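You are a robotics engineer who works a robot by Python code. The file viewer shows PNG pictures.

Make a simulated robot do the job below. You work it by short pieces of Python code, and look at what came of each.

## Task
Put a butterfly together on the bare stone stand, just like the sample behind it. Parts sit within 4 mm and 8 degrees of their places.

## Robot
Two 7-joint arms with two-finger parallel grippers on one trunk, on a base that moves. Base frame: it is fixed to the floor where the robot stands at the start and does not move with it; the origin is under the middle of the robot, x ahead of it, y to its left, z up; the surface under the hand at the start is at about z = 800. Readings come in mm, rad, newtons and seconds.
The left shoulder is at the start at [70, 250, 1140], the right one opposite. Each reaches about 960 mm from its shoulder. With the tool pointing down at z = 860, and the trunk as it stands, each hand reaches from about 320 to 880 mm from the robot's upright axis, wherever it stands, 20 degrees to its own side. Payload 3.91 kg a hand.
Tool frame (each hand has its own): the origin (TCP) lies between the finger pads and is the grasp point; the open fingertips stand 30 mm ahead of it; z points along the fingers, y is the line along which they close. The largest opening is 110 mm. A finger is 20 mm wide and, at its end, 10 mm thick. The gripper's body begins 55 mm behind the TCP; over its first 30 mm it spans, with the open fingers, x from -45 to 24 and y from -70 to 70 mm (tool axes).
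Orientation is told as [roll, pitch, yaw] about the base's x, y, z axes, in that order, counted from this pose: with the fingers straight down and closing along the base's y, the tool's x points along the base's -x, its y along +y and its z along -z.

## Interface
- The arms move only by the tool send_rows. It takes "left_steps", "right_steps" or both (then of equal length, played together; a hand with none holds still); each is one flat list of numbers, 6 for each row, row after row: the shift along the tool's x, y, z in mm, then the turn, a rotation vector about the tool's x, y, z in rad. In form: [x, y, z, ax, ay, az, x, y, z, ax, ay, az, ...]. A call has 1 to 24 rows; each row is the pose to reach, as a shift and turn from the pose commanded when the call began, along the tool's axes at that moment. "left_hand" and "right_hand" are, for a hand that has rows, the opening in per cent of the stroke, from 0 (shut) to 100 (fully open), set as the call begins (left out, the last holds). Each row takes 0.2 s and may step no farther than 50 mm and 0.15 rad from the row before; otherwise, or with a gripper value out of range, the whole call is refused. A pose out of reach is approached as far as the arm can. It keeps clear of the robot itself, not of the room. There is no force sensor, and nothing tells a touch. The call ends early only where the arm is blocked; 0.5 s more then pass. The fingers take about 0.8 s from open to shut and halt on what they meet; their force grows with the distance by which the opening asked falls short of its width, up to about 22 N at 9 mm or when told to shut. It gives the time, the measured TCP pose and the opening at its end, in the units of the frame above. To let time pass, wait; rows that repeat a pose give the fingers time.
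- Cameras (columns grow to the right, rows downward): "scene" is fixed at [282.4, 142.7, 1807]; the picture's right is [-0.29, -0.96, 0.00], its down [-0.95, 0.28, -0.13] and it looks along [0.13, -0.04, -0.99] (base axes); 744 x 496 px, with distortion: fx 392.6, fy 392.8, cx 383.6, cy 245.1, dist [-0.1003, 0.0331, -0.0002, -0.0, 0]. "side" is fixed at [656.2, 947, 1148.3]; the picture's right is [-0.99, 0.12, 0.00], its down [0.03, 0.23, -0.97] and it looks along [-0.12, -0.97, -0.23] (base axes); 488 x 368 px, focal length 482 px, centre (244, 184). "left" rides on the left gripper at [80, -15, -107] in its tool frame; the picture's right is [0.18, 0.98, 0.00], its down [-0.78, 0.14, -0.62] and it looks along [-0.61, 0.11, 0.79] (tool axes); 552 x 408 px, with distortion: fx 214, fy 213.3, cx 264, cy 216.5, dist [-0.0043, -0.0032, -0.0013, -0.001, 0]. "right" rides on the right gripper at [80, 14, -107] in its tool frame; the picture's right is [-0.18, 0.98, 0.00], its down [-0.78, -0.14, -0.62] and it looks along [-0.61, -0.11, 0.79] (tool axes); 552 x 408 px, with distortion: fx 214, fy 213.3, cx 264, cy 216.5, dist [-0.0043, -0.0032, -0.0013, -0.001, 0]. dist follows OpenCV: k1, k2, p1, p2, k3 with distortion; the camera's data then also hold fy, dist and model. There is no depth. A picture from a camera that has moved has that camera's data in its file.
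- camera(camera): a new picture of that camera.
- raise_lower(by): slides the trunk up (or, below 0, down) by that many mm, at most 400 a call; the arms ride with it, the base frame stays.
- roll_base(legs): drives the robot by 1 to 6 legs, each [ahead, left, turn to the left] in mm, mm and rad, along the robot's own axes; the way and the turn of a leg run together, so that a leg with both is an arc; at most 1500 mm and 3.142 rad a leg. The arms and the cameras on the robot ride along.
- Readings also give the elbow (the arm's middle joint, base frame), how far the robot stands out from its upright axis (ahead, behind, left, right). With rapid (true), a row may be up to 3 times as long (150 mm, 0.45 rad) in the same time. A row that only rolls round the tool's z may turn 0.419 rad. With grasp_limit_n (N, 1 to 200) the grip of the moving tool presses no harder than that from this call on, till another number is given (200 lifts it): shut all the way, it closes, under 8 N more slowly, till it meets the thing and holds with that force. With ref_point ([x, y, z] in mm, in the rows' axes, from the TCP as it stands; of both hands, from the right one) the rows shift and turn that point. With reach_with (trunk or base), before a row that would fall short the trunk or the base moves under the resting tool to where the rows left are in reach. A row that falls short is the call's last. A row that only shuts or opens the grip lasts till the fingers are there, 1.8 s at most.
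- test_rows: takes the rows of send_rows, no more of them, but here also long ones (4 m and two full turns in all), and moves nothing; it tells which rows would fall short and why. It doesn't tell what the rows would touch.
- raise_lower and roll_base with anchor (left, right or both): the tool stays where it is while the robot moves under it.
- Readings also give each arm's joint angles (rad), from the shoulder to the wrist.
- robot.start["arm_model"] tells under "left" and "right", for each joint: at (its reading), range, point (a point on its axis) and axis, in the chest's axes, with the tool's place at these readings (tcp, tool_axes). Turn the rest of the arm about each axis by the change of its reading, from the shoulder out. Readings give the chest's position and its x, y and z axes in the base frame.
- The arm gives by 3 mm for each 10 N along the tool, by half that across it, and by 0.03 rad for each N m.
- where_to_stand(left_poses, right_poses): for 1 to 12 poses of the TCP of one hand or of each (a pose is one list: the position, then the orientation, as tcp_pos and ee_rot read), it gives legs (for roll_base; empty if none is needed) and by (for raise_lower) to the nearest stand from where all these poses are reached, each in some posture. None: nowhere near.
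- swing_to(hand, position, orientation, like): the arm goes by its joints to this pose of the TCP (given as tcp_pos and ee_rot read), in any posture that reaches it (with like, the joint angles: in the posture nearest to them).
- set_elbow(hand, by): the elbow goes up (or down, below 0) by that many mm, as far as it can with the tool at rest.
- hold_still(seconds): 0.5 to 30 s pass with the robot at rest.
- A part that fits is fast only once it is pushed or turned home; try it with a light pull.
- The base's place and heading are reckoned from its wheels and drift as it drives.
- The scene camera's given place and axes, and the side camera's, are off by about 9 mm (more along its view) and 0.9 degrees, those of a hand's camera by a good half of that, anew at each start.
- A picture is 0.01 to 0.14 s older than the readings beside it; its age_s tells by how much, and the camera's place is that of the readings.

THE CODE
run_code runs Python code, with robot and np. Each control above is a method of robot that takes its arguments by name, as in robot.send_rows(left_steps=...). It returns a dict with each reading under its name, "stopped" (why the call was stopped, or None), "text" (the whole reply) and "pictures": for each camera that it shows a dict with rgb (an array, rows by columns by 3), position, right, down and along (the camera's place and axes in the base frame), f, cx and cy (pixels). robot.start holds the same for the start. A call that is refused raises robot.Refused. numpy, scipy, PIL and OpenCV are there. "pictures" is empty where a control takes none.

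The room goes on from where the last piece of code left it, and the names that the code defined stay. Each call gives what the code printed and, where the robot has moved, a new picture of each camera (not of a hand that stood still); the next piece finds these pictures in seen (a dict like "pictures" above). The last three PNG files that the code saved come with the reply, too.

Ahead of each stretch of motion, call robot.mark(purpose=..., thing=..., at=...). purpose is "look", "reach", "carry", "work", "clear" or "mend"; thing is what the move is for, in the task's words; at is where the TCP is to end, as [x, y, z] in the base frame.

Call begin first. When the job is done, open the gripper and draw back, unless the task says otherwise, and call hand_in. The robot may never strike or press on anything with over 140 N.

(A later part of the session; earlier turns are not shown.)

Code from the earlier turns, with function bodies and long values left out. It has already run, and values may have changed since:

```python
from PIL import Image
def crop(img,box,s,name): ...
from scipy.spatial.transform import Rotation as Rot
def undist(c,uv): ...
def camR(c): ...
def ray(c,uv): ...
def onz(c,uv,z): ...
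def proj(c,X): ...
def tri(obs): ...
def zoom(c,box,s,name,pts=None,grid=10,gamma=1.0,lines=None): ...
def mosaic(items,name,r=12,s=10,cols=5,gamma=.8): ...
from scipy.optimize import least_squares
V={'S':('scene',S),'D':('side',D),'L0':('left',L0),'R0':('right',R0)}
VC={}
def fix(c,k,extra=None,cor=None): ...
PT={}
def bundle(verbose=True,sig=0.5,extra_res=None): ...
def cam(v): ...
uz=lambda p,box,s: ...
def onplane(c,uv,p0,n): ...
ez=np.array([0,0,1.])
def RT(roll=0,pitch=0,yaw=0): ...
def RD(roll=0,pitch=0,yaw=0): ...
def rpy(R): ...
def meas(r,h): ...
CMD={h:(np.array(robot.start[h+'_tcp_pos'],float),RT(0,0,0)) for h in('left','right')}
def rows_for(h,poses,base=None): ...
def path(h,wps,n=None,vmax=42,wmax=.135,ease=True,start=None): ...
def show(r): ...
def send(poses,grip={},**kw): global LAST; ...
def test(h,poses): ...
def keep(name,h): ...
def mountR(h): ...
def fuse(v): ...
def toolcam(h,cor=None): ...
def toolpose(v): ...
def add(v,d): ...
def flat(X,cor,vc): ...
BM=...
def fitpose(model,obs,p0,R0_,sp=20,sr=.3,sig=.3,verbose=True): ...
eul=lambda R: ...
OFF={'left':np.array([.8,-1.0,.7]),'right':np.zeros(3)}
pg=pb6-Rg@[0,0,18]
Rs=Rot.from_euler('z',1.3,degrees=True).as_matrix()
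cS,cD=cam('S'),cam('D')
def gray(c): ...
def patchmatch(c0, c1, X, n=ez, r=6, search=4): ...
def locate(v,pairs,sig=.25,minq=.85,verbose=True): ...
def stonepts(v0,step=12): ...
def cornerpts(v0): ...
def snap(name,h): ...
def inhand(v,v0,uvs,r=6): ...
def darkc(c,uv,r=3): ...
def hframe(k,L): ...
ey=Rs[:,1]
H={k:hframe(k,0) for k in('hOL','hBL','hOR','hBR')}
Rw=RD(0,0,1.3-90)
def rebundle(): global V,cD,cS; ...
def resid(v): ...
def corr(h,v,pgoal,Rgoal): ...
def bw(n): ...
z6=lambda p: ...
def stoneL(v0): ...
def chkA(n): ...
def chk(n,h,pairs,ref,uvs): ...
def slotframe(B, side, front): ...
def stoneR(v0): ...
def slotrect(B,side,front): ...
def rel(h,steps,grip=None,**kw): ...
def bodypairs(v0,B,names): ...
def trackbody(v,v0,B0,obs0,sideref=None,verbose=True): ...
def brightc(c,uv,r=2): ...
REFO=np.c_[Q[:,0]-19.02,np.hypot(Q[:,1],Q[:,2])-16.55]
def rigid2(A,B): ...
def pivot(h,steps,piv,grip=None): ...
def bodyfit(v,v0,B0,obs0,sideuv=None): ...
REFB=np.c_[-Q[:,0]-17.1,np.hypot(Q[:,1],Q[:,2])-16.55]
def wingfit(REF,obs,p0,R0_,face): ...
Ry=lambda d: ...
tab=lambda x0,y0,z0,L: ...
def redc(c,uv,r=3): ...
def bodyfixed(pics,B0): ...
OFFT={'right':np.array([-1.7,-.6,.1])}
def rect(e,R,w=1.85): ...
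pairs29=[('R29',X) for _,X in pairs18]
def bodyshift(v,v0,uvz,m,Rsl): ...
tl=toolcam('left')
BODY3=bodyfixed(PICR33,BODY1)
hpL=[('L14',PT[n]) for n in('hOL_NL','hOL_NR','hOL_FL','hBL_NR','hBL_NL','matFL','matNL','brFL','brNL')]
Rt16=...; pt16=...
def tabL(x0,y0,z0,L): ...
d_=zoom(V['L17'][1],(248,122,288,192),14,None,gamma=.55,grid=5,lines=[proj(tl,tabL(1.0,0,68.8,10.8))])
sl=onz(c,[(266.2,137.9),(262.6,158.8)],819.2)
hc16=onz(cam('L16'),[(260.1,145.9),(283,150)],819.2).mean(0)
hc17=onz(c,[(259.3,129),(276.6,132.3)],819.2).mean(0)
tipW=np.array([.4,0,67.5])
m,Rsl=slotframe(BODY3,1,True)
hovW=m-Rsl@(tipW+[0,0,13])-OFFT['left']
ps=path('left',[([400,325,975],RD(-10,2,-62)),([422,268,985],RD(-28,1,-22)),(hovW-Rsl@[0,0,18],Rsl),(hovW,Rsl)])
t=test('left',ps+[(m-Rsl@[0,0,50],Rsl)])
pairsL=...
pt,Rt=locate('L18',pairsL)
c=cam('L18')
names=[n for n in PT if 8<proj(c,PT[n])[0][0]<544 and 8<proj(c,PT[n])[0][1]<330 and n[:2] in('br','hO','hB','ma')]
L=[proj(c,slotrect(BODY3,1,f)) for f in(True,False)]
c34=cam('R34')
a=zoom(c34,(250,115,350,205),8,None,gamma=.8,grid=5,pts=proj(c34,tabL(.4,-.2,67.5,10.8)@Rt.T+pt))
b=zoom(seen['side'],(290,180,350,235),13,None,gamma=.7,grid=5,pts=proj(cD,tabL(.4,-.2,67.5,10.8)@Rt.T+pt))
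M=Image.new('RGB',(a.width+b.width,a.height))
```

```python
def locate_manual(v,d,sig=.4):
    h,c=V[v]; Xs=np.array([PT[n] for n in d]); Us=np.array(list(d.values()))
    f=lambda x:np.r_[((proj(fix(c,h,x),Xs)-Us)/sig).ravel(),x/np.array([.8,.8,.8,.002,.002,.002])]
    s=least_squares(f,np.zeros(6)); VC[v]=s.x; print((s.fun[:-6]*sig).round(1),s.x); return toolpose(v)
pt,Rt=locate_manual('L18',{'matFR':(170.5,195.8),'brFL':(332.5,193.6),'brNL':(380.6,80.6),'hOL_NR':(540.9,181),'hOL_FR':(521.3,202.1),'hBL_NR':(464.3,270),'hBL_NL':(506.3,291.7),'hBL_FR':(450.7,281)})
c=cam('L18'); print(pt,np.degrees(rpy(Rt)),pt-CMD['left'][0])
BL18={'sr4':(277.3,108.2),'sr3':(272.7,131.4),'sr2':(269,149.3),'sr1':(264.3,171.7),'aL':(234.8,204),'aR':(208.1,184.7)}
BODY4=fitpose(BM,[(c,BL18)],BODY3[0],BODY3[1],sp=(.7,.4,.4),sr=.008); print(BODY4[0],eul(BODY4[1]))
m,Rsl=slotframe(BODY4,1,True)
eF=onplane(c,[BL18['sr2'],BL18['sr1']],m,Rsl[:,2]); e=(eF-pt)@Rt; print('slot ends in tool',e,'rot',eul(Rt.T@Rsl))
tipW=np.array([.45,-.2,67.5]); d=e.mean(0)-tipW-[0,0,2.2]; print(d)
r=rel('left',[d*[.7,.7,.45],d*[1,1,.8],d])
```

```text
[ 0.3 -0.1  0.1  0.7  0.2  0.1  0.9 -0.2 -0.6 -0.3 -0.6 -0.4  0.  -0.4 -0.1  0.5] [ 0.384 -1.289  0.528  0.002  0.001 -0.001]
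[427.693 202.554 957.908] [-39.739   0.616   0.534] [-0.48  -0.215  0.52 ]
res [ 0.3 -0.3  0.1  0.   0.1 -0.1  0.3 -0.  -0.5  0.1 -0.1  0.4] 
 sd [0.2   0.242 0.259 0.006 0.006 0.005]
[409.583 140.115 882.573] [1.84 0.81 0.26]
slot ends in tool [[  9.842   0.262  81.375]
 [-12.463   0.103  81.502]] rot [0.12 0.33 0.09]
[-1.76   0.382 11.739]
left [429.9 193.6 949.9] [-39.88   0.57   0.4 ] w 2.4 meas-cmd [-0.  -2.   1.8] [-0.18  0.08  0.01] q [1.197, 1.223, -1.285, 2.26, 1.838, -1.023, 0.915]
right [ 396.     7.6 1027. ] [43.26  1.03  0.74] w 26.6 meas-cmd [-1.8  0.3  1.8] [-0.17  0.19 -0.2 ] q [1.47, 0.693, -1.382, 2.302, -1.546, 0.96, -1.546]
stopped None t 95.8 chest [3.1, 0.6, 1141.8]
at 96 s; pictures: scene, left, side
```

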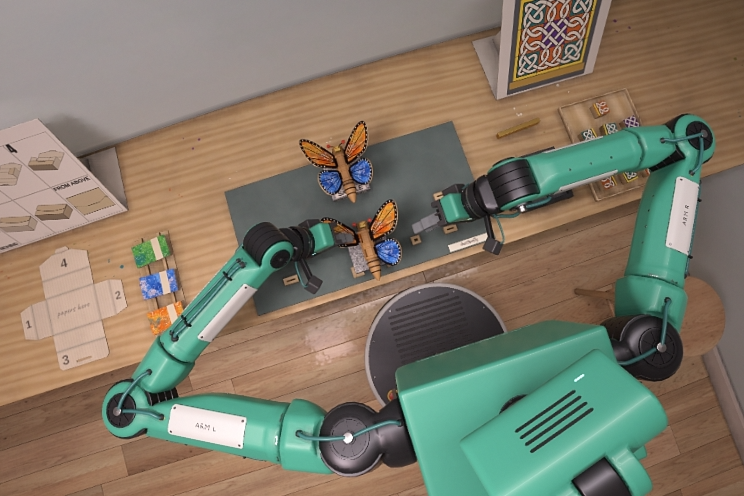

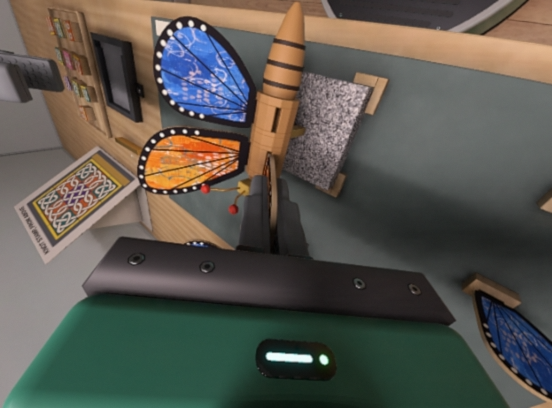

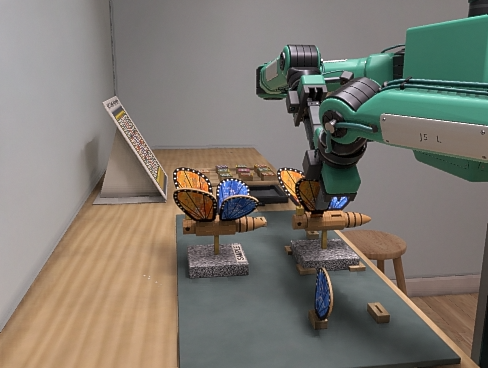

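```python
keep('L19','left'); fuse('L19')
pairsL18=[('L18',PT[n]) for n in('matFR','brFL','brNL','hOL_FR','hBL_NR','hBL_NL','hBL_FR')]+[('L18',np.array([409.3,140.3,828.5])+Rs@[x,y,0]) for x in np.arange(-42,43,14) for y in (42,28,14,-15)]
pt,Rt=locate('L19',pairsL18); c=cam('L19'); print('slot ends in tool',(eF-pt)@Rt)
UVZL=((BL18['sr4'],16.5),(BL18['sr3'],16.5),((283,72),12)); print(bodyshift('L19','L18',UVZL,m,Rsl))
a=zoom(c,(255,143,283,182),24,None,gamma=.6,grid=5); b=zoom(c,(255,143,283,182),24,None,gamma=.6,grid=5,lines=[proj(c,rect(eF,Rsl)),proj(tl,tabL(.45,-.2,67.5,10.8))])
M=Image.new('RGB',(a.width*2,a.height)); M.paste(a,(0,0)); M.paste(b,(a.width,0)); M.save('a.png')
snap('R35','right')
a=zoom(V['R35'][1],(260,125,320,190),11,None,gamma=.8,grid=5); b=zoom(seen['side'],(300,195,340,230),20,None,gamma=.6,grid=5)
M=Image.new('RGB',(a.width+b.width,a.height)); M.paste(a,(0,0)); M.paste(b,(a.width,0)); M.save('b.png')
```

```text
L19 mount [  78.401  -13.352 -105.888] [[0.1787, 0.9839, -0.0029], [-0.7759, 0.1391, -0.6153], [-0.605, 0.1122, 0.7883]] 0.051
locate L19 33 of 35 rms 0.08 [ 0.676  0.801 -0.069  0.     0.004 -0.002]
slot ends in tool [[12.902 -0.412 69.463]
 [-9.403 -0.626 69.536]]
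[[-0.4, 0.2], [-0.4, 0.3], [0.8, 0.7]]
at 96 s; pictures: a.png, b.png
```

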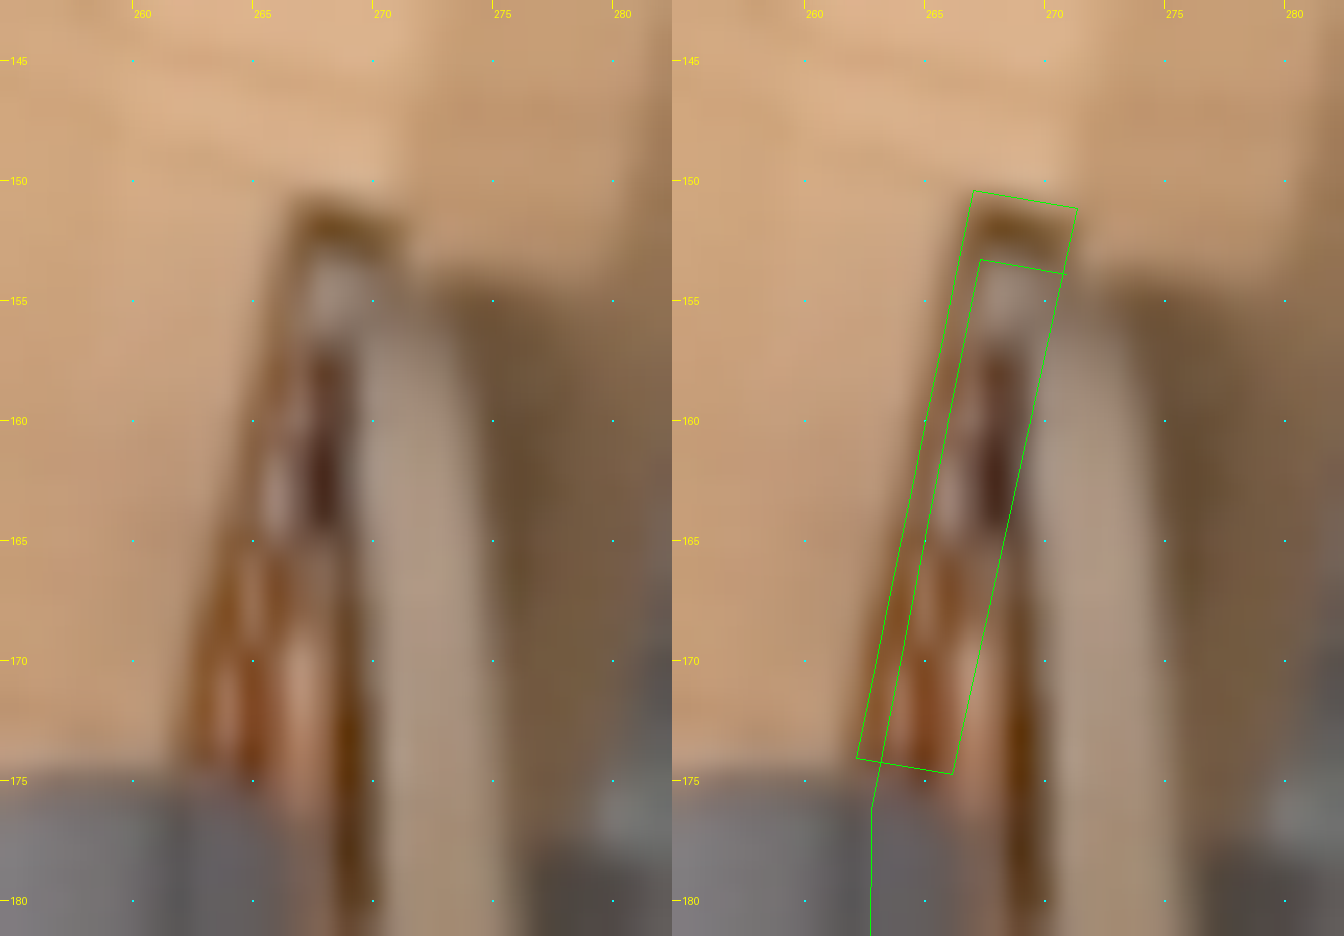

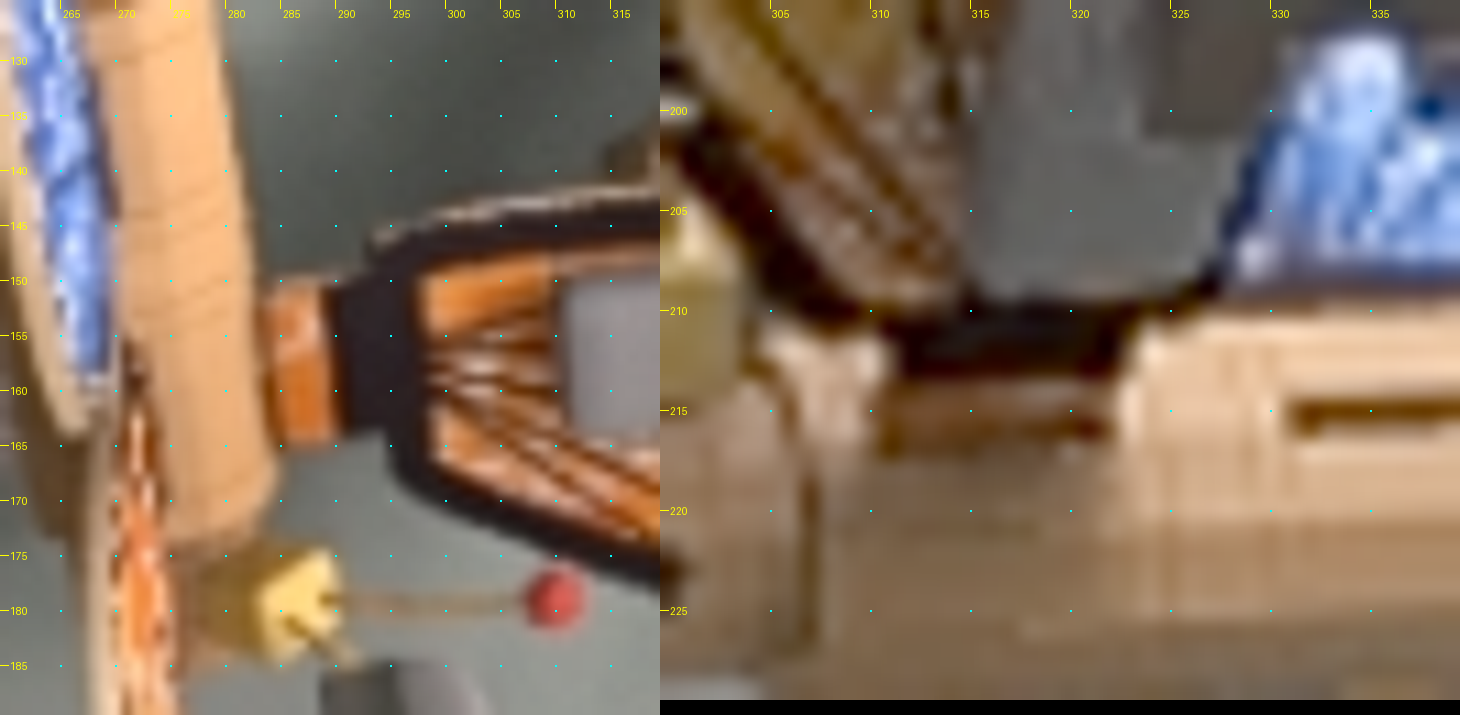

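```python
robot.mark(purpose='work',thing='left orange wing',at=[429,187,940])
r=rel('left',[(1.0,-.6,1.0)])
snap('L20','left'); pt,Rt=locate('L20',pairsL18); c=cam('L20'); e=(eF-pt)@Rt; bs=np.array(bodyshift('L20','L18',UVZL[:2],m,Rsl)).mean(0)
err=e.mean(0)+[-bs[1]*.9,bs[0]*.87,0]-tipW; print('slot ends in tool',e,bs,'err',err)
a=zoom(c,(255,143,283,182),24,None,gamma=.6,grid=5); b=zoom(c,(255,143,283,182),24,None,gamma=.6,grid=5,lines=[proj(c,rect(eF,Rsl)),proj(tl,tabL(.45,-.2,67.5,10.8))])
M=Image.new('RGB',(a.width*2,a.height)); M.paste(a,(0,0)); M.paste(b,(a.width,0)); M.save('a.png')
free=pt-CMD['left'][0]
if np.abs(err[:2]).max()<.45:
    r=rel('left',[(err[0],err[1],1.2),(err[0],err[1],4)])
    snap('L21','left'); pt,Rt=locate('L21',pairsL18); print('slot in tool',(eF-pt)@Rt,'give',(pt-CMD['left'][0]-free)@Rt,bodyshift('L21','L18',UVZL[:2],m,Rsl))
    snap('R36','right')
    a=zoom(V['L21'][1],(255,143,283,182),18,None,gamma=.6,grid=5); b=zoom(V['R36'][1],(260,125,320,190),11,None,gamma=.8,grid=5)
    M=Image.new('RGB',(a.width+b.width,b.height)); M.paste(a,(0,0)); M.paste(b,(a.width,0)); M.save('b.png')
```

```text
left [428.3 194.  948.2] [-39.88   0.57   0.4 ] w 2.4 meas-cmd [-0.6 -0.5  0.5] [-0.18  0.08  0.01] q [1.197, 1.223, -1.286, 2.264, 1.834, -1.021, 0.92]
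right [ 395.9    7.6 1027.1] [43.26  1.03  0.74] w 26.6 meas-cmd [-1.9  0.3  1.9] [-0.17  0.19 -0.2 ] q [1.47, 0.693, -1.382, 2.302, -1.546, 0.96, -1.546]
stopped None t 96.5 chest [3.0, 0.7, 1141.8]
locate L20 34 of 35 rms 0.09 [ 0.802  0.399 -0.313 -0.001 -0.002 -0.002]
slot ends in tool [[ 11.233  -0.272  69.16 ]
 [-11.072  -0.415  69.277]] [-0.2  0. ] err [-0.369 -0.318  1.719]
left [429.4 191.5 945.8] [-39.88   0.57   0.4 ] w 2.4 meas-cmd [ 0.1 -0.2  1. ] [-0.18  0.08  0.01] q [1.19, 1.216, -1.29, 2.264, 1.822, -1.014, 0.925]
right [ 396.     7.6 1027. ] [43.26  1.03  0.74] w 26.6 meas-cmd [-1.8  0.3  1.8] [-0.17  0.19 -0.2 ] q [1.47, 0.693, -1.382, 2.302, -1.546, 0.96, -1.546]
stopped None t 97.2 chest [3.1, 0.6, 1141.8]
locate L21 33 of 35 rms 0.09 [ 0.896 -0.101 -0.443 -0.    -0.001 -0.004]
slot in tool [[ 11.335  -0.395  64.499]
 [-10.97   -0.516  64.611]] give [0.252 0.464 0.663] [[-0.3, -0.4], [-0.3, -0.1]]
at 97 s; pictures: scene, left, side, a.png, b.png
```

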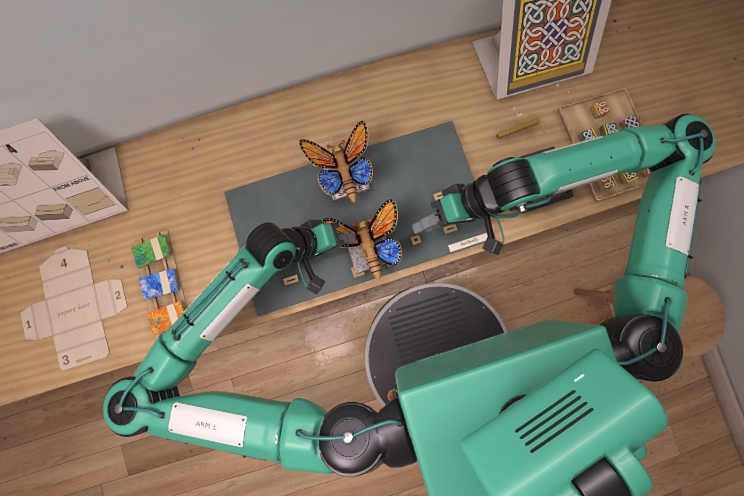

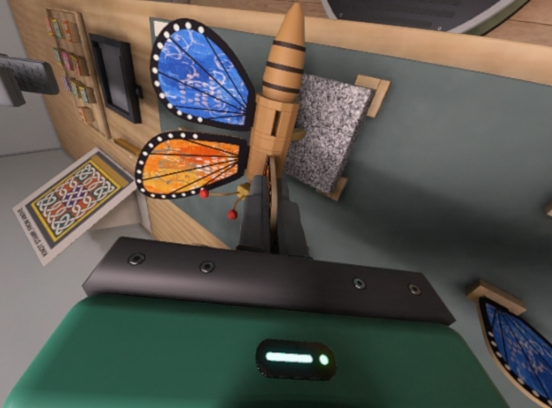

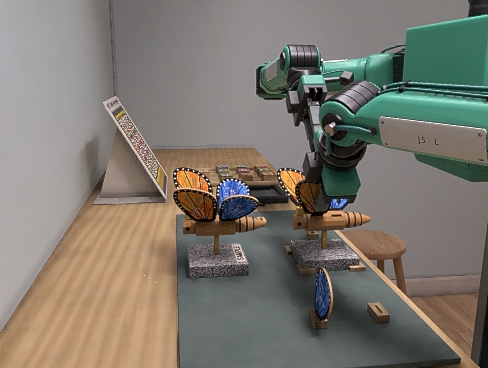

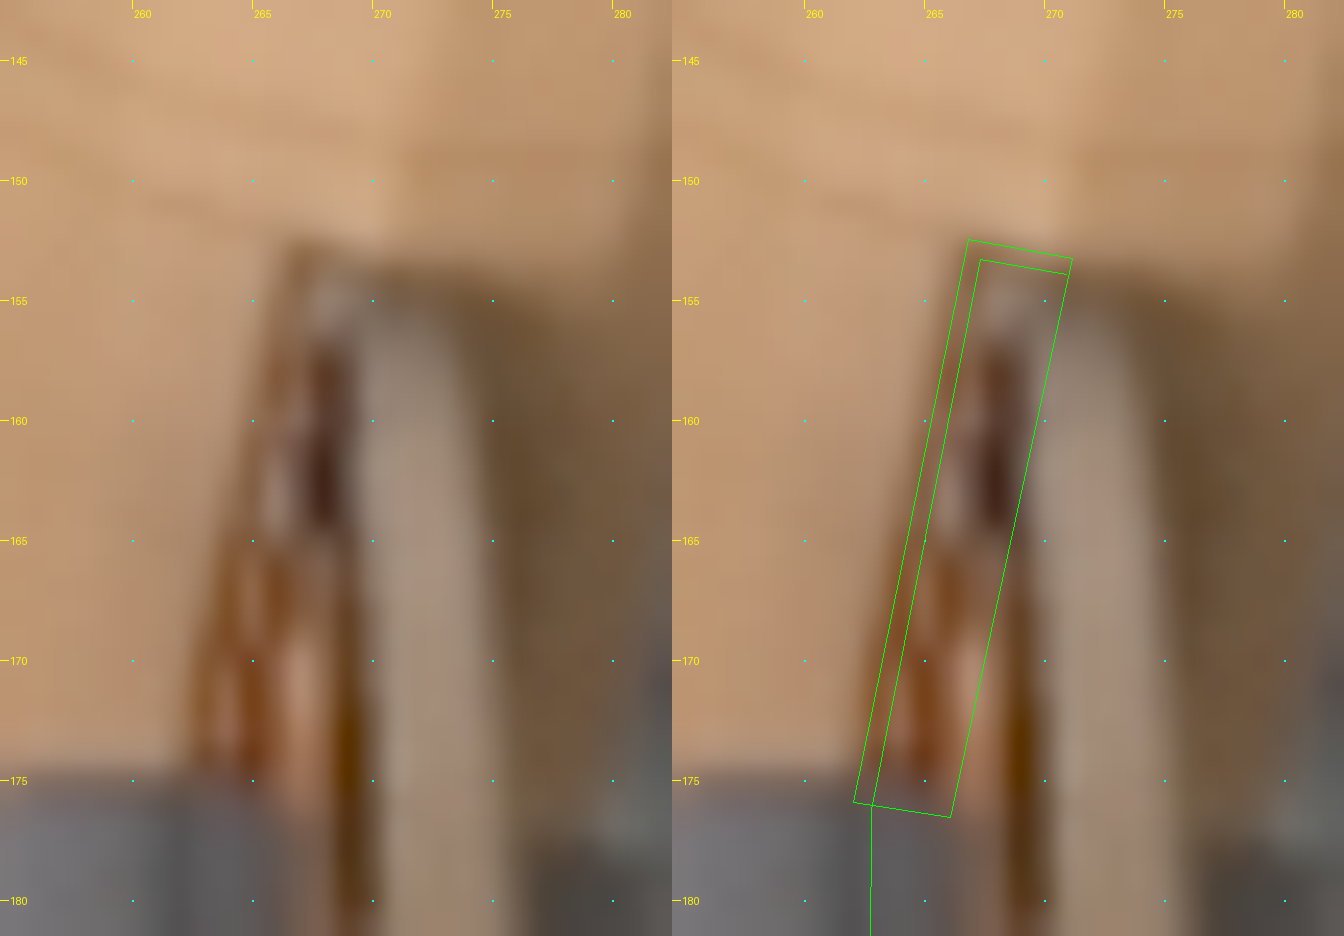

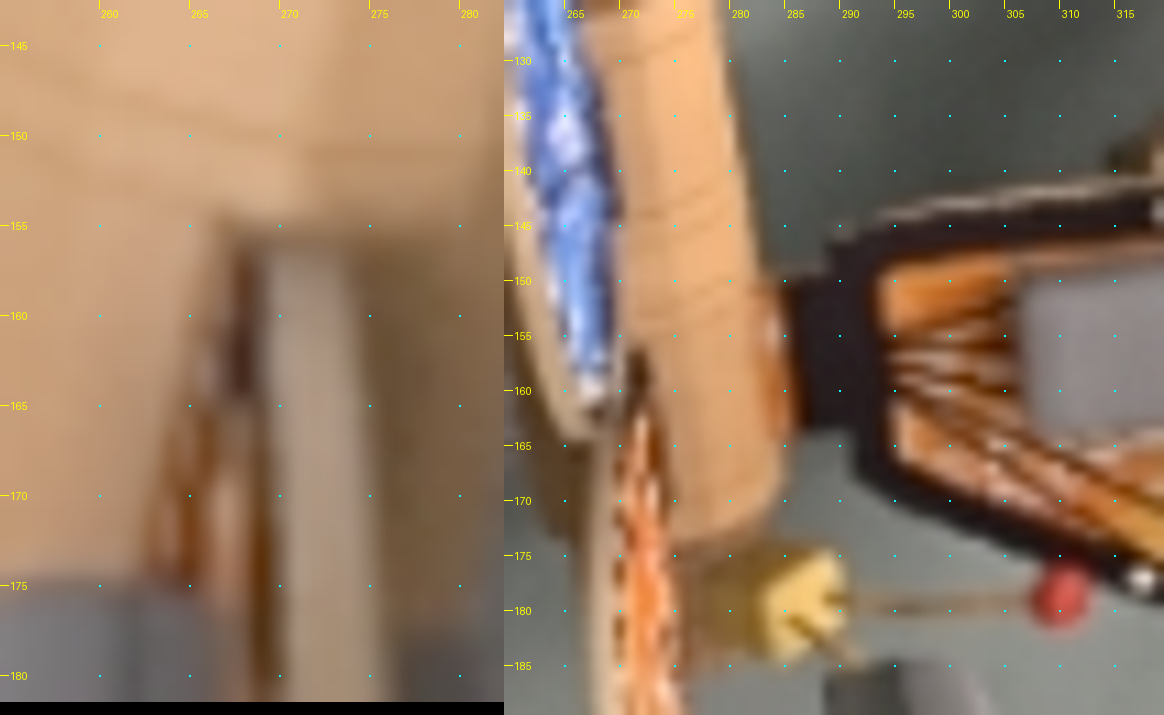

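```python
free=pt-CMD['left'][0]
r=rel('left',[(0,-.15,3),(0,-.15,6),(0,-.15,9),(0,-.15,11.8)])
snap('L22','left'); pt,Rt=locate('L22',pairsL18); print('slot in tool',(eF-pt)@Rt,'give',(pt-CMD['left'][0]-free)@Rt,bodyshift('L22','L18',UVZL[:2],m,Rsl),inhand('L22','L21',[(267,170)],r=4))
snap('R37','right')
a=zoom(V['L22'][1],(235,100,305,190),8,None,gamma=.6,grid=5); b=zoom(V['R37'][1],(255,115,345,205),8,None,gamma=.8,grid=5)
M=Image.new('RGB',(a.width+b.width,b.height)); M.paste(a,(0,0)); M.paste(b,(a.width,0)); M.save('b.png')
```

```text
left [429.3 185.4 939.6] [-39.88   0.46   0.4 ] w 2.4 meas-cmd [0.1 1.4 3.7] [-0.18 -0.04  0.01] q [1.211, 1.199, -1.333, 2.262, 1.801, -0.991, 0.937]
right [ 395.7    8.2 1026.7] [43.26  1.03  0.86] w 26.6 meas-cmd [-2.1  0.9  1.5] [-0.17  0.19 -0.09] q [1.47, 0.693, -1.382, 2.302, -1.548, 0.96, -1.546]
stopped None t 98.3 chest [2.7, 1.2, 1142.3]
locate L22 32 of 35 rms 0.13 [ 1.228  0.607 -0.745  0.    -0.002 -0.004]
slot in tool [[ 11.694   0.369  56.494]
 [-10.611   0.252  56.616]] give [-0.326 -0.611 -3.8  ] [[-0.9, 0.3], [-0.9, 0.6]] [[0.12, 0.6]]
at 98 s; pictures: scene, left, side, b.png
```

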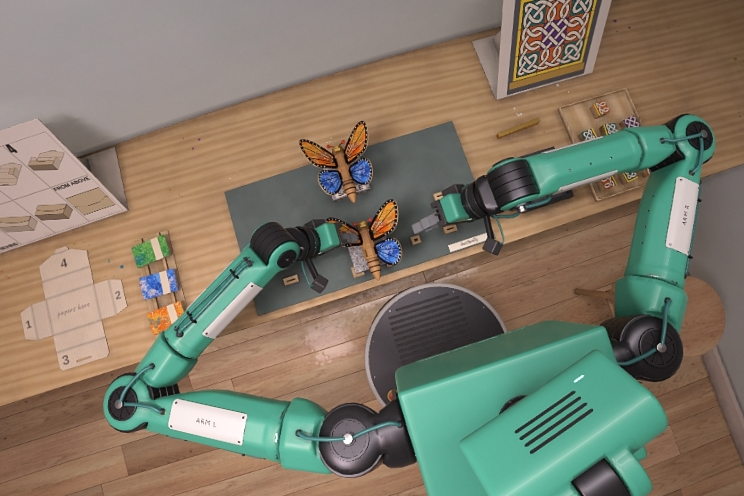

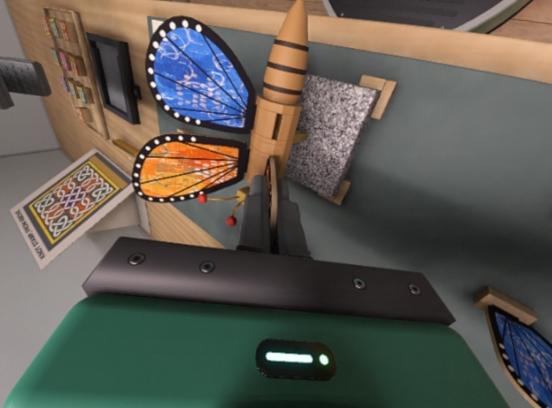

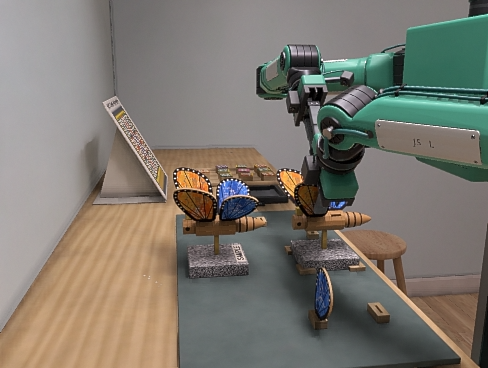

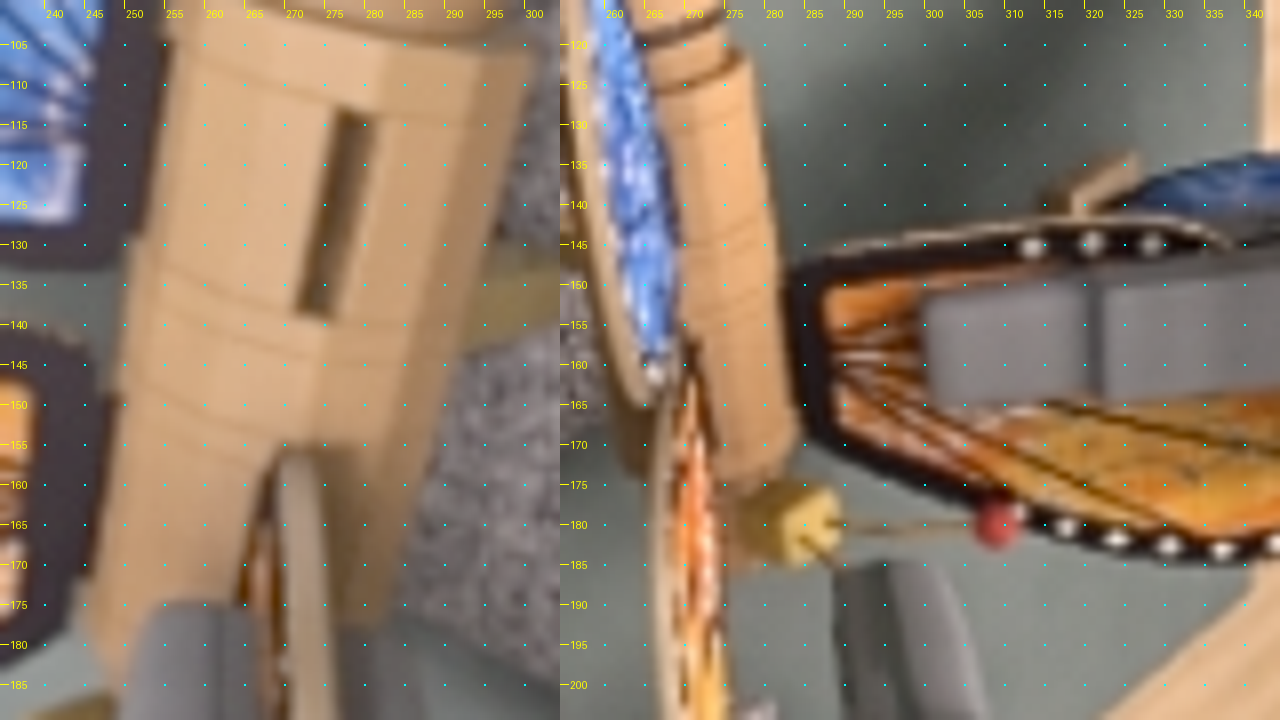

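```python
import inspect
ims=[Image.fromarray(robot.camera(camera=n)['pictures'][n]['rgb']) for n in ['scene','side','left','right']]
W=Image.new('RGB',(1300,910))
W.paste(ims[0],(0,0));W.paste(ims[1],(750,0));W.paste(ims[2],(0,500));W.paste(ims[3],(560,500));W.save('all.png')
p0,R0c=CMD['left']
p1=p0+R0c@[0,0,-4]
Rg=Rw@Ry(-3.7)
root=H['hBL']+ey*.3
pW=root-Rg@[0,0,55]
print(pW,Rg, ey)
ps=path('left',[(p1+R0c@[0,0,-45],R0c),(p1+R0c@[3,0,-88],R0c),([455,310,1000],RD(-18,0,-45)),(pW-Rg@[0,0,75]-OFF['left'],Rg)],start=(p1,R0c))
for p,R in ps: print(p.round(1))
test('left',[(p1,R0c)]+ps)
print(hpL[:3],len(hpL))
print([k for k in V if k.startswith('L')])
for k in ['L14','L15','L16','L17']:
    if k in V: print(k,toolpose(k)[0])
```

```text
[479.609 361.806 874.09 ] [[-0.023  1.     0.001]
 [ 0.998  0.023 -0.065]
 [-0.065  0.    -0.998]] [-0.023  1.     0.   ]
[429.3 202.2 957.8]
[428.  229.4 993. ]
[ 426.7  249.6 1006.6]
[ 428.9  262.9 1006.3]
[ 432.9  273.7 1005.7]
[ 438.   282.9 1004.7]
[ 443.6  291.1 1003.5]
[ 449.2  299.2 1002.1]
[ 454.   307.8 1000.4]
[458.  317.2 997.8]
[461.8 326.5 992.6]
[465.6 335.7 985.1]
[469.3 344.7 975.9]
[472.9 353.5 965.5]
[476.4 362.2 954.2]
[477.9 366.  948.9]
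every row is in reach
[('L14', array([380.77 , 368.499, 819.293])), ('L14', array([381.694, 331.336, 819.063])), ('L14', array([398.432, 369.124, 819.172]))] 9
['L0', 'L1', 'L2', 'L3', 'L4', 'L5', 'L6', 'L7', 'L8', 'L9', 'L10', 'L11', 'L12', 'L13', 'L14', 'L15', 'L16', 'L17', 'L18', 'L19', 'L20', 'L21', 'L22']
L14 [390.354 349.278 971.892]
L15 [389.732 345.538 876.486]
L16 [390.248 345.62  876.949]
L17 [391.109 346.664 936.885]
at 98 s; pictures: scene, side, all.png
```

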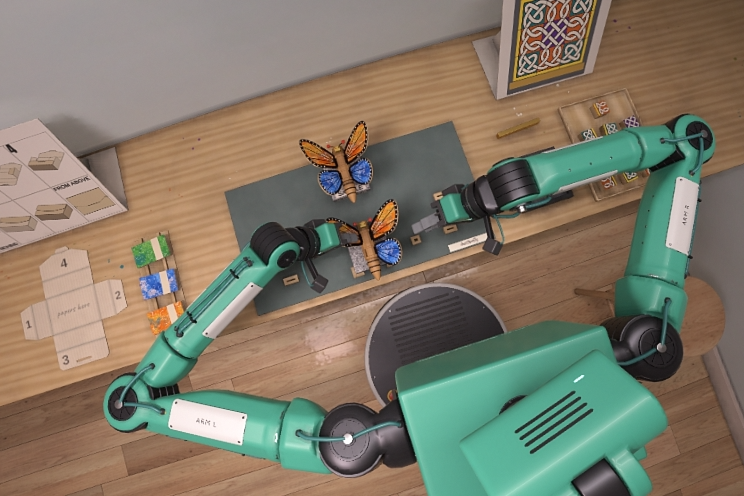

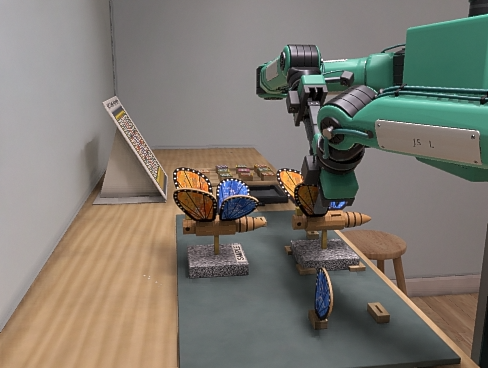

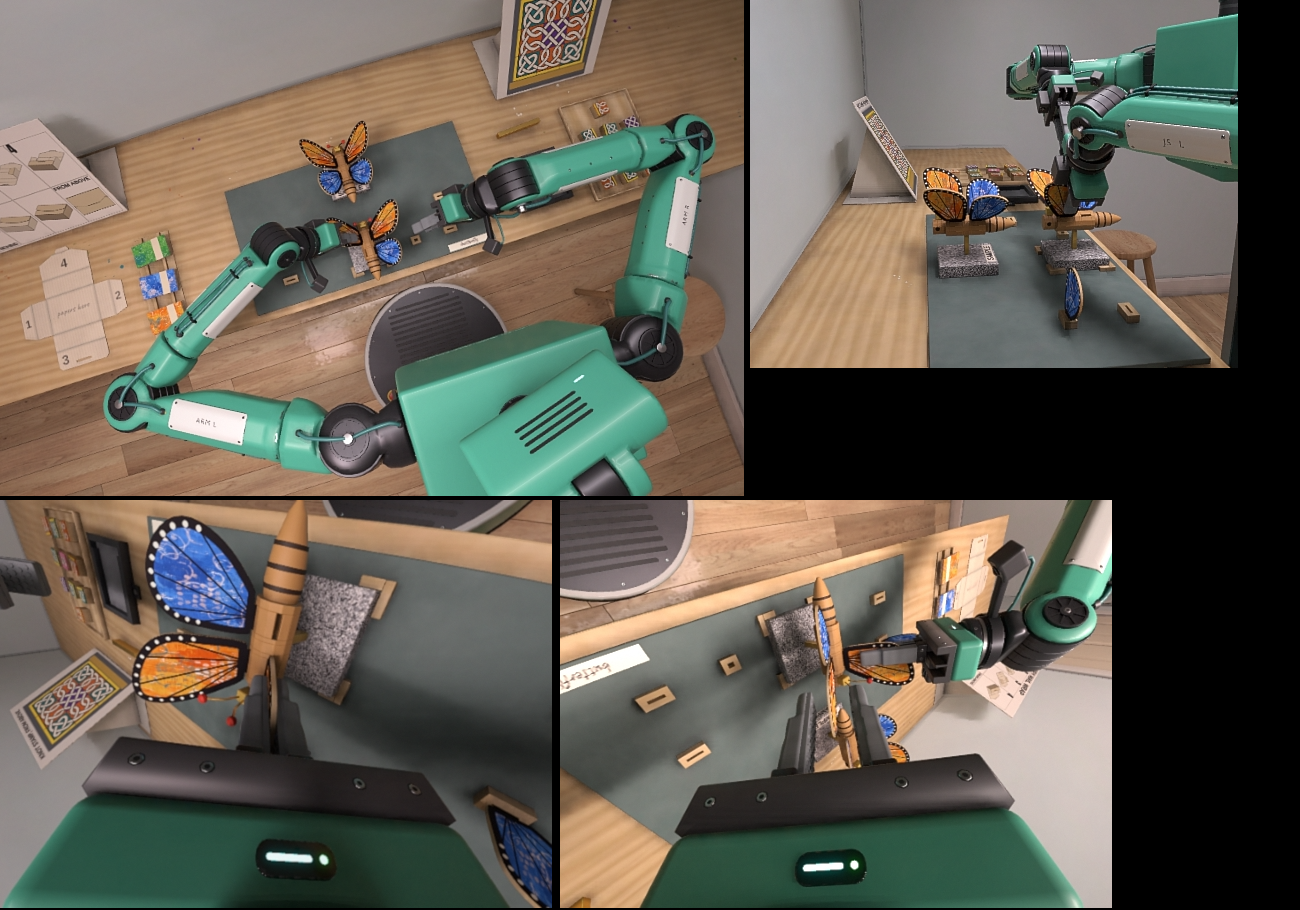

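```python
robot.mark(purpose='clear',thing='left orange wing',at=[427,250,1005])
rel('left',[(0,0,-3.8)])
p1,R0c=CMD['left']
ps=[CMD['left']]+path('left',[(p1+R0c@[0,0,-45],R0c),(p1+R0c@[3,0,-88],R0c),([455,310,1000],RD(-18,0,-45)),(pW-Rg@[0,0,75]-OFF['left'],Rg)])
print(len(ps))
send({'left':ps[:4]},{'left':24}) if False else None
send({'left':ps},{'left':24})
```

```text
left [429.3 185.6 940. ] [-39.48   0.63   0.46] w 2.4 meas-cmd [ 0.  -0.8  1.2] [0.22 0.14 0.06] q [1.211, 1.203, -1.332, 2.264, 1.803, -0.995, 0.939]
right [ 396.4    6.7 1026.3] [43.2   1.03  0.8 ] w 26.6 meas-cmd [-1.4 -0.6  1.1] [-0.22  0.19 -0.15] q [1.47, 0.693, -1.382, 2.302, -1.548, 0.96, -1.548]
stopped None t 98.8 chest [3.2, 0.7, 1142.0]
17
left [476.3 366.7 949.6] [ -0.11  -3.78 -88.75] w 26.5 meas-cmd [-1.6  0.7  0.7] [-0.08  0.11 -0.06] q [1.286, 1.274, -1.243, 2.087, 1.569, -1.611, -0.75]
right [ 396.1    6.8 1026.6] [43.26  0.97  0.8 ] w 26.6 meas-cmd [-1.7 -0.5  1.4] [-0.17  0.13 -0.15] q [1.47, 0.693, -1.382, 2.302, -1.546, 0.96, -1.546]
stopped None t 102.8 chest [3.1, 0.8, 1141.7]
at 103 s; pictures: scene, left, side
```

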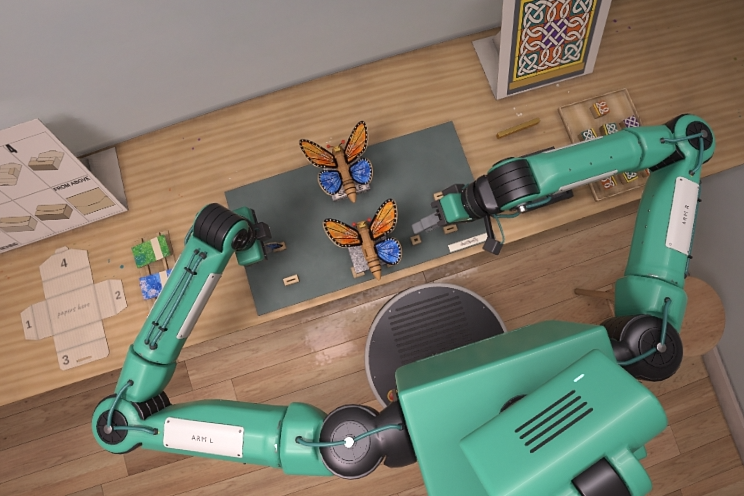

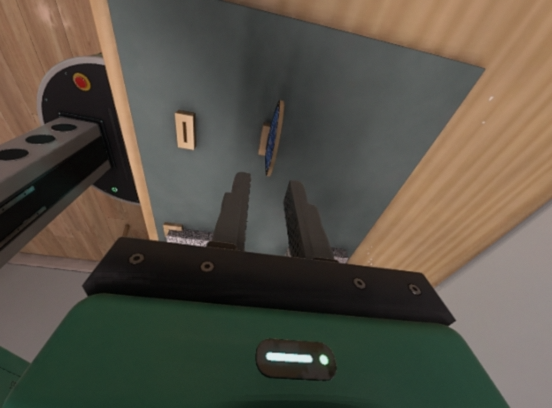

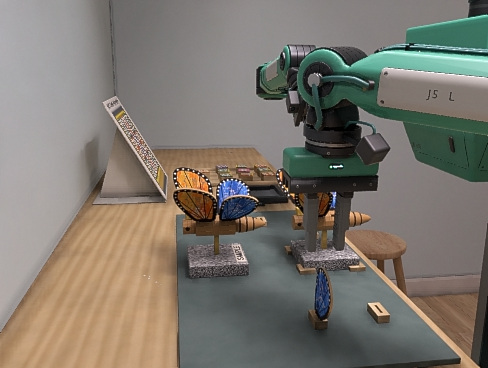

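```python
keep('L23','left');fuse('L23')
print(hpL)
pt,Rt=locate('L23',hpL)
print(pt,Rot.from_matrix(Rg.T@Rt).as_rotvec()*57.3,'true-cmd',pt-CMD['left'][0])
c=cam('L23')
pl=np.array([root+Rg@[x,0,-z] for x,z in [(-9,0),(9,0),(25,35),(15,60),(0,68),(-15,60),(-25,35),(-9,0)]])
zoom(c,(160,85,320,205),7,'a.png',pts=proj(c,np.array([X for _,X in hpL])),lines=[proj(c,pl)],gamma=.8)
q=snap('R38','right')
zoom(q,(200,60,400,260),5,'b.png',gamma=.8)
```

```text
L23 mount [  80.795  -12.706 -107.237] [[0.1791, 0.9838, -0.0013], [-0.7756, 0.1404, -0.6154], [-0.6053, 0.1112, 0.7882]] 0.042
[('L14', array([380.77 , 368.499, 819.293])), ('L14', array([381.694, 331.336, 819.063])), ('L14', array([398.432, 369.124, 819.172])), ('L14', array([471.314, 341.444, 819.029])), ('L14', array([470.084, 374.062, 819.381])), ('L14', array([666.648, 465.201, 806.761])), ('L14', array([328.222, 457.345, 806.886])), ('L14', array([467.155, 200.037, 815.535])), ('L14', array([350.107, 196.792, 815.661]))]
locate L23 4 of 9 rms 0.09 [ 0.358  0.286  0.938 -0.002 -0.001  0.001]
[477.92  366.253 949.271] [ 0.083 -0.14   0.124] true-cmd [0.021 0.209 0.337]
at 103 s; pictures: a.png, b.png
```

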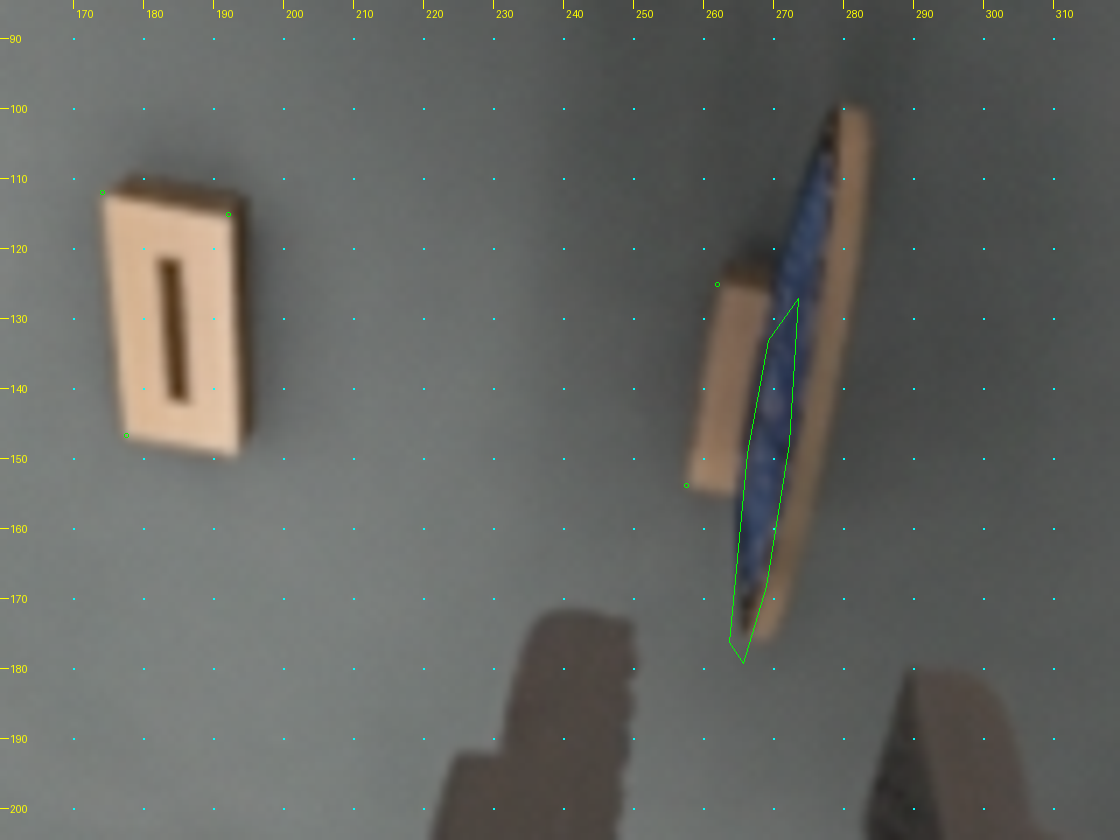

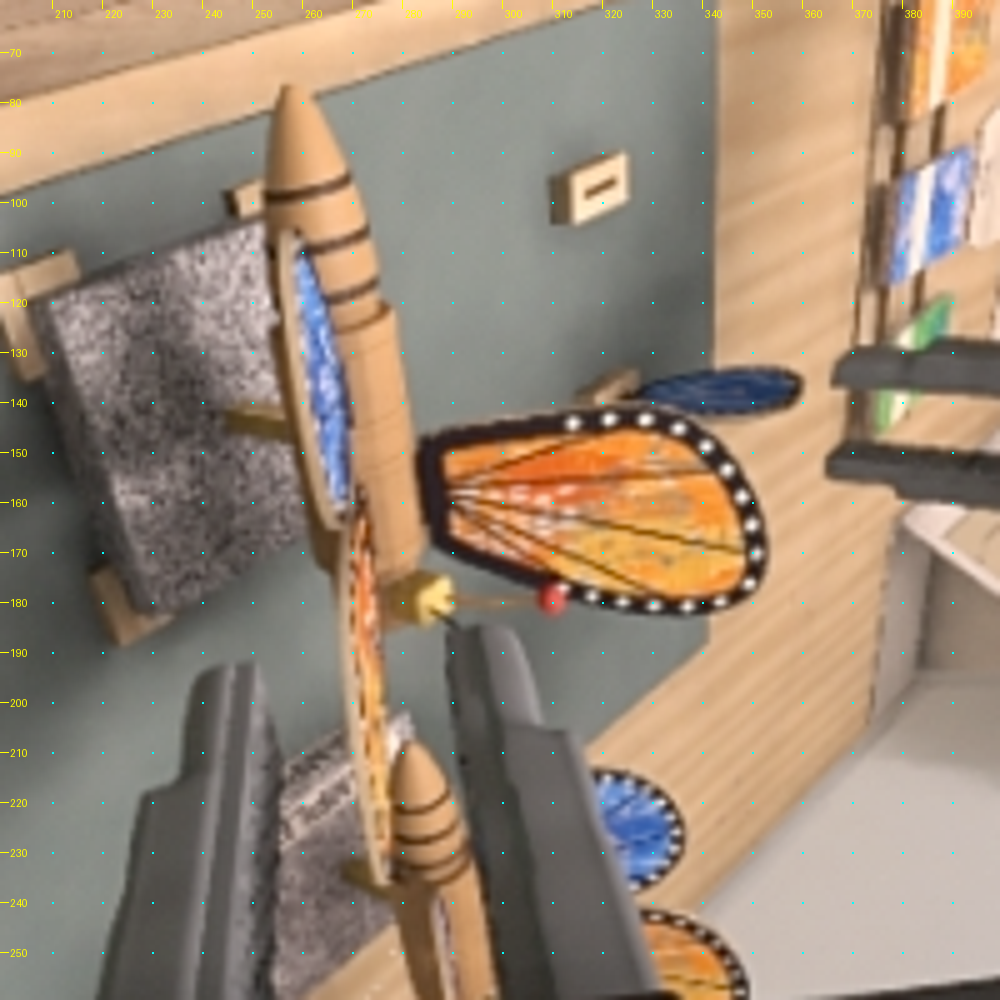

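```python
print(np.array(REFB).round(1)); print(np.array(REFO).round(1))
R_=np.array(REFB)
for sg in (1,-1):
    P=np.array([root+Rg@[sg*s,0,-h] for s,h in R_[:,:2]])
    print(sg,proj(c,P).round(0).tolist())
sg=-1 if R_[:,0].mean()<0 else 1
P=np.array([root+Rg@[sg*s,-1.5,-h] for s,h in R_[:,:2]])
P2=np.array([root+Rg@[sg*s,1.5,-h] for s,h in R_[:,:2]])
zoom(c,(230,85,320,205),8,'a.png',pts=proj(c,np.r_[P,P2]),gamma=.6)
sd=robot.camera(camera='side')['pictures']['side']
zoom(sd,(290,240,360,340),9,'b.png',pts=proj(cD,np.r_[P,P2]),gamma=.7)
```

```text
[[-10.4  42.4]
 [-10.   50.7]
 [ -8.2  58.5]
 [ -4.4  65.1]
 [  1.7  69.6]
 [  9.   72.1]
 [ 16.9  72.5]
 [ 24.5  70.8]
 [ 31.6  67.8]
 [ 37.9  62.9]
 [ 42.7  56.7]
 [ 45.1  49.4]
 [ 44.6  41.8]]
[[-12.4  45.2]
 [-12.   55.2]
 [-10.4  65. ]
 [ -6.9  73.9]
 [ -0.3  81.7]
 [  7.4  87.6]
 [ 16.5  92.4]
 [ 25.5  95.7]
 [ 35.4  97.3]
 [ 44.8  95.7]
 [ 50.1  88.1]
 [ 50.8  78.2]
 [ 48.9  68.3]
 [ 45.9  58.7]]
1 [[266.0, 167.0], [267.0, 170.0], [267.0, 172.0], [268.0, 171.0], [269.0, 167.0], [271.0, 160.0], [273.0, 151.0], [275.0, 141.0], [277.0, 131.0], [278.0, 120.0], [279.0, 112.0], [279.0, 106.0], [279.0, 105.0]]
-1 [[271.0, 146.0], [271.0, 150.0], [271.0, 155.0], [270.0, 162.0], [269.0, 171.0], [267.0, 180.0], [265.0, 188.0], [264.0, 194.0], [263.0, 199.0], [261.0, 201.0], [261.0, 202.0], [260.0, 200.0], [261.0, 195.0]]
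at 103 s; pictures: a.png, b.png
```

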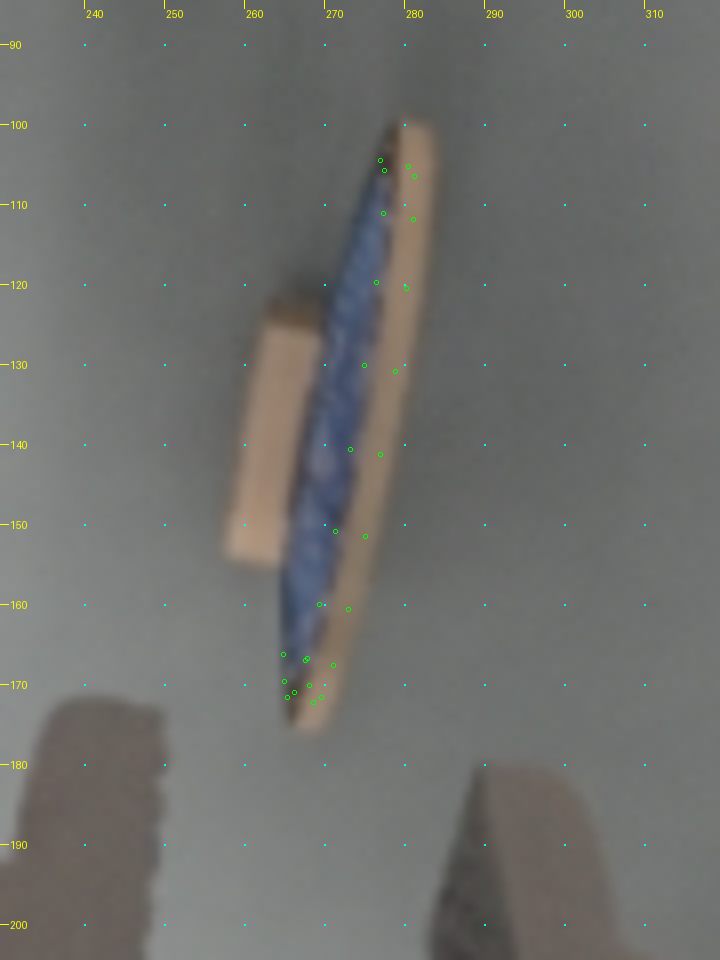

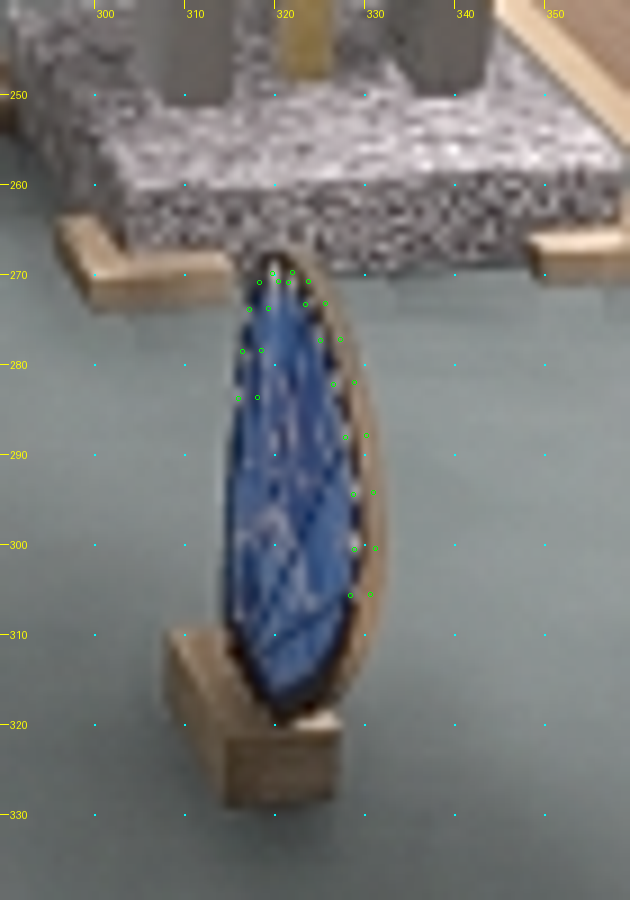

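```python
pg,Rgc=corr('left','L23',pW+Rg[:,1]*.3,Rg)
robot.mark(purpose='reach',thing='left blue wing',at=list(pW))
send({'left':path('left',[(pg,Rgc)],n=4)})
```

```text
Traceback (most recent call last):
  File "code102", line 1, in <module>
    pg,Rgc=corr('left','L23',pW+Rg[:,1]*.3,Rg)
           ~~~~^^^^^^^^^^^^^^^^^^^^^^^^^^^^^^^
  File "code42", line 3, in corr
    pt,Rt=toolpose(v); pc,Rc=CMD[h]
          ~~~~~~~~^^^
  File "code11", line 17, in toolpose
    h=V[v][0]; c=cam(v); t=toolcam(h); R=camR(c)@camR(t).T
                           ~~~~~~~^^^
  File "code11", line 14, in toolcam
    c=dict(P[h]); c['position']=MP[h]; c['right'],c['down'],c['along']=MR[h].T
           ~^^^
IndexError: only integers, slices (`:`), ellipsis (`...`), numpy.newaxis (`None`) and integer or boolean arrays are valid indices
at 103 s; pictures: none, as the robot has not moved
```

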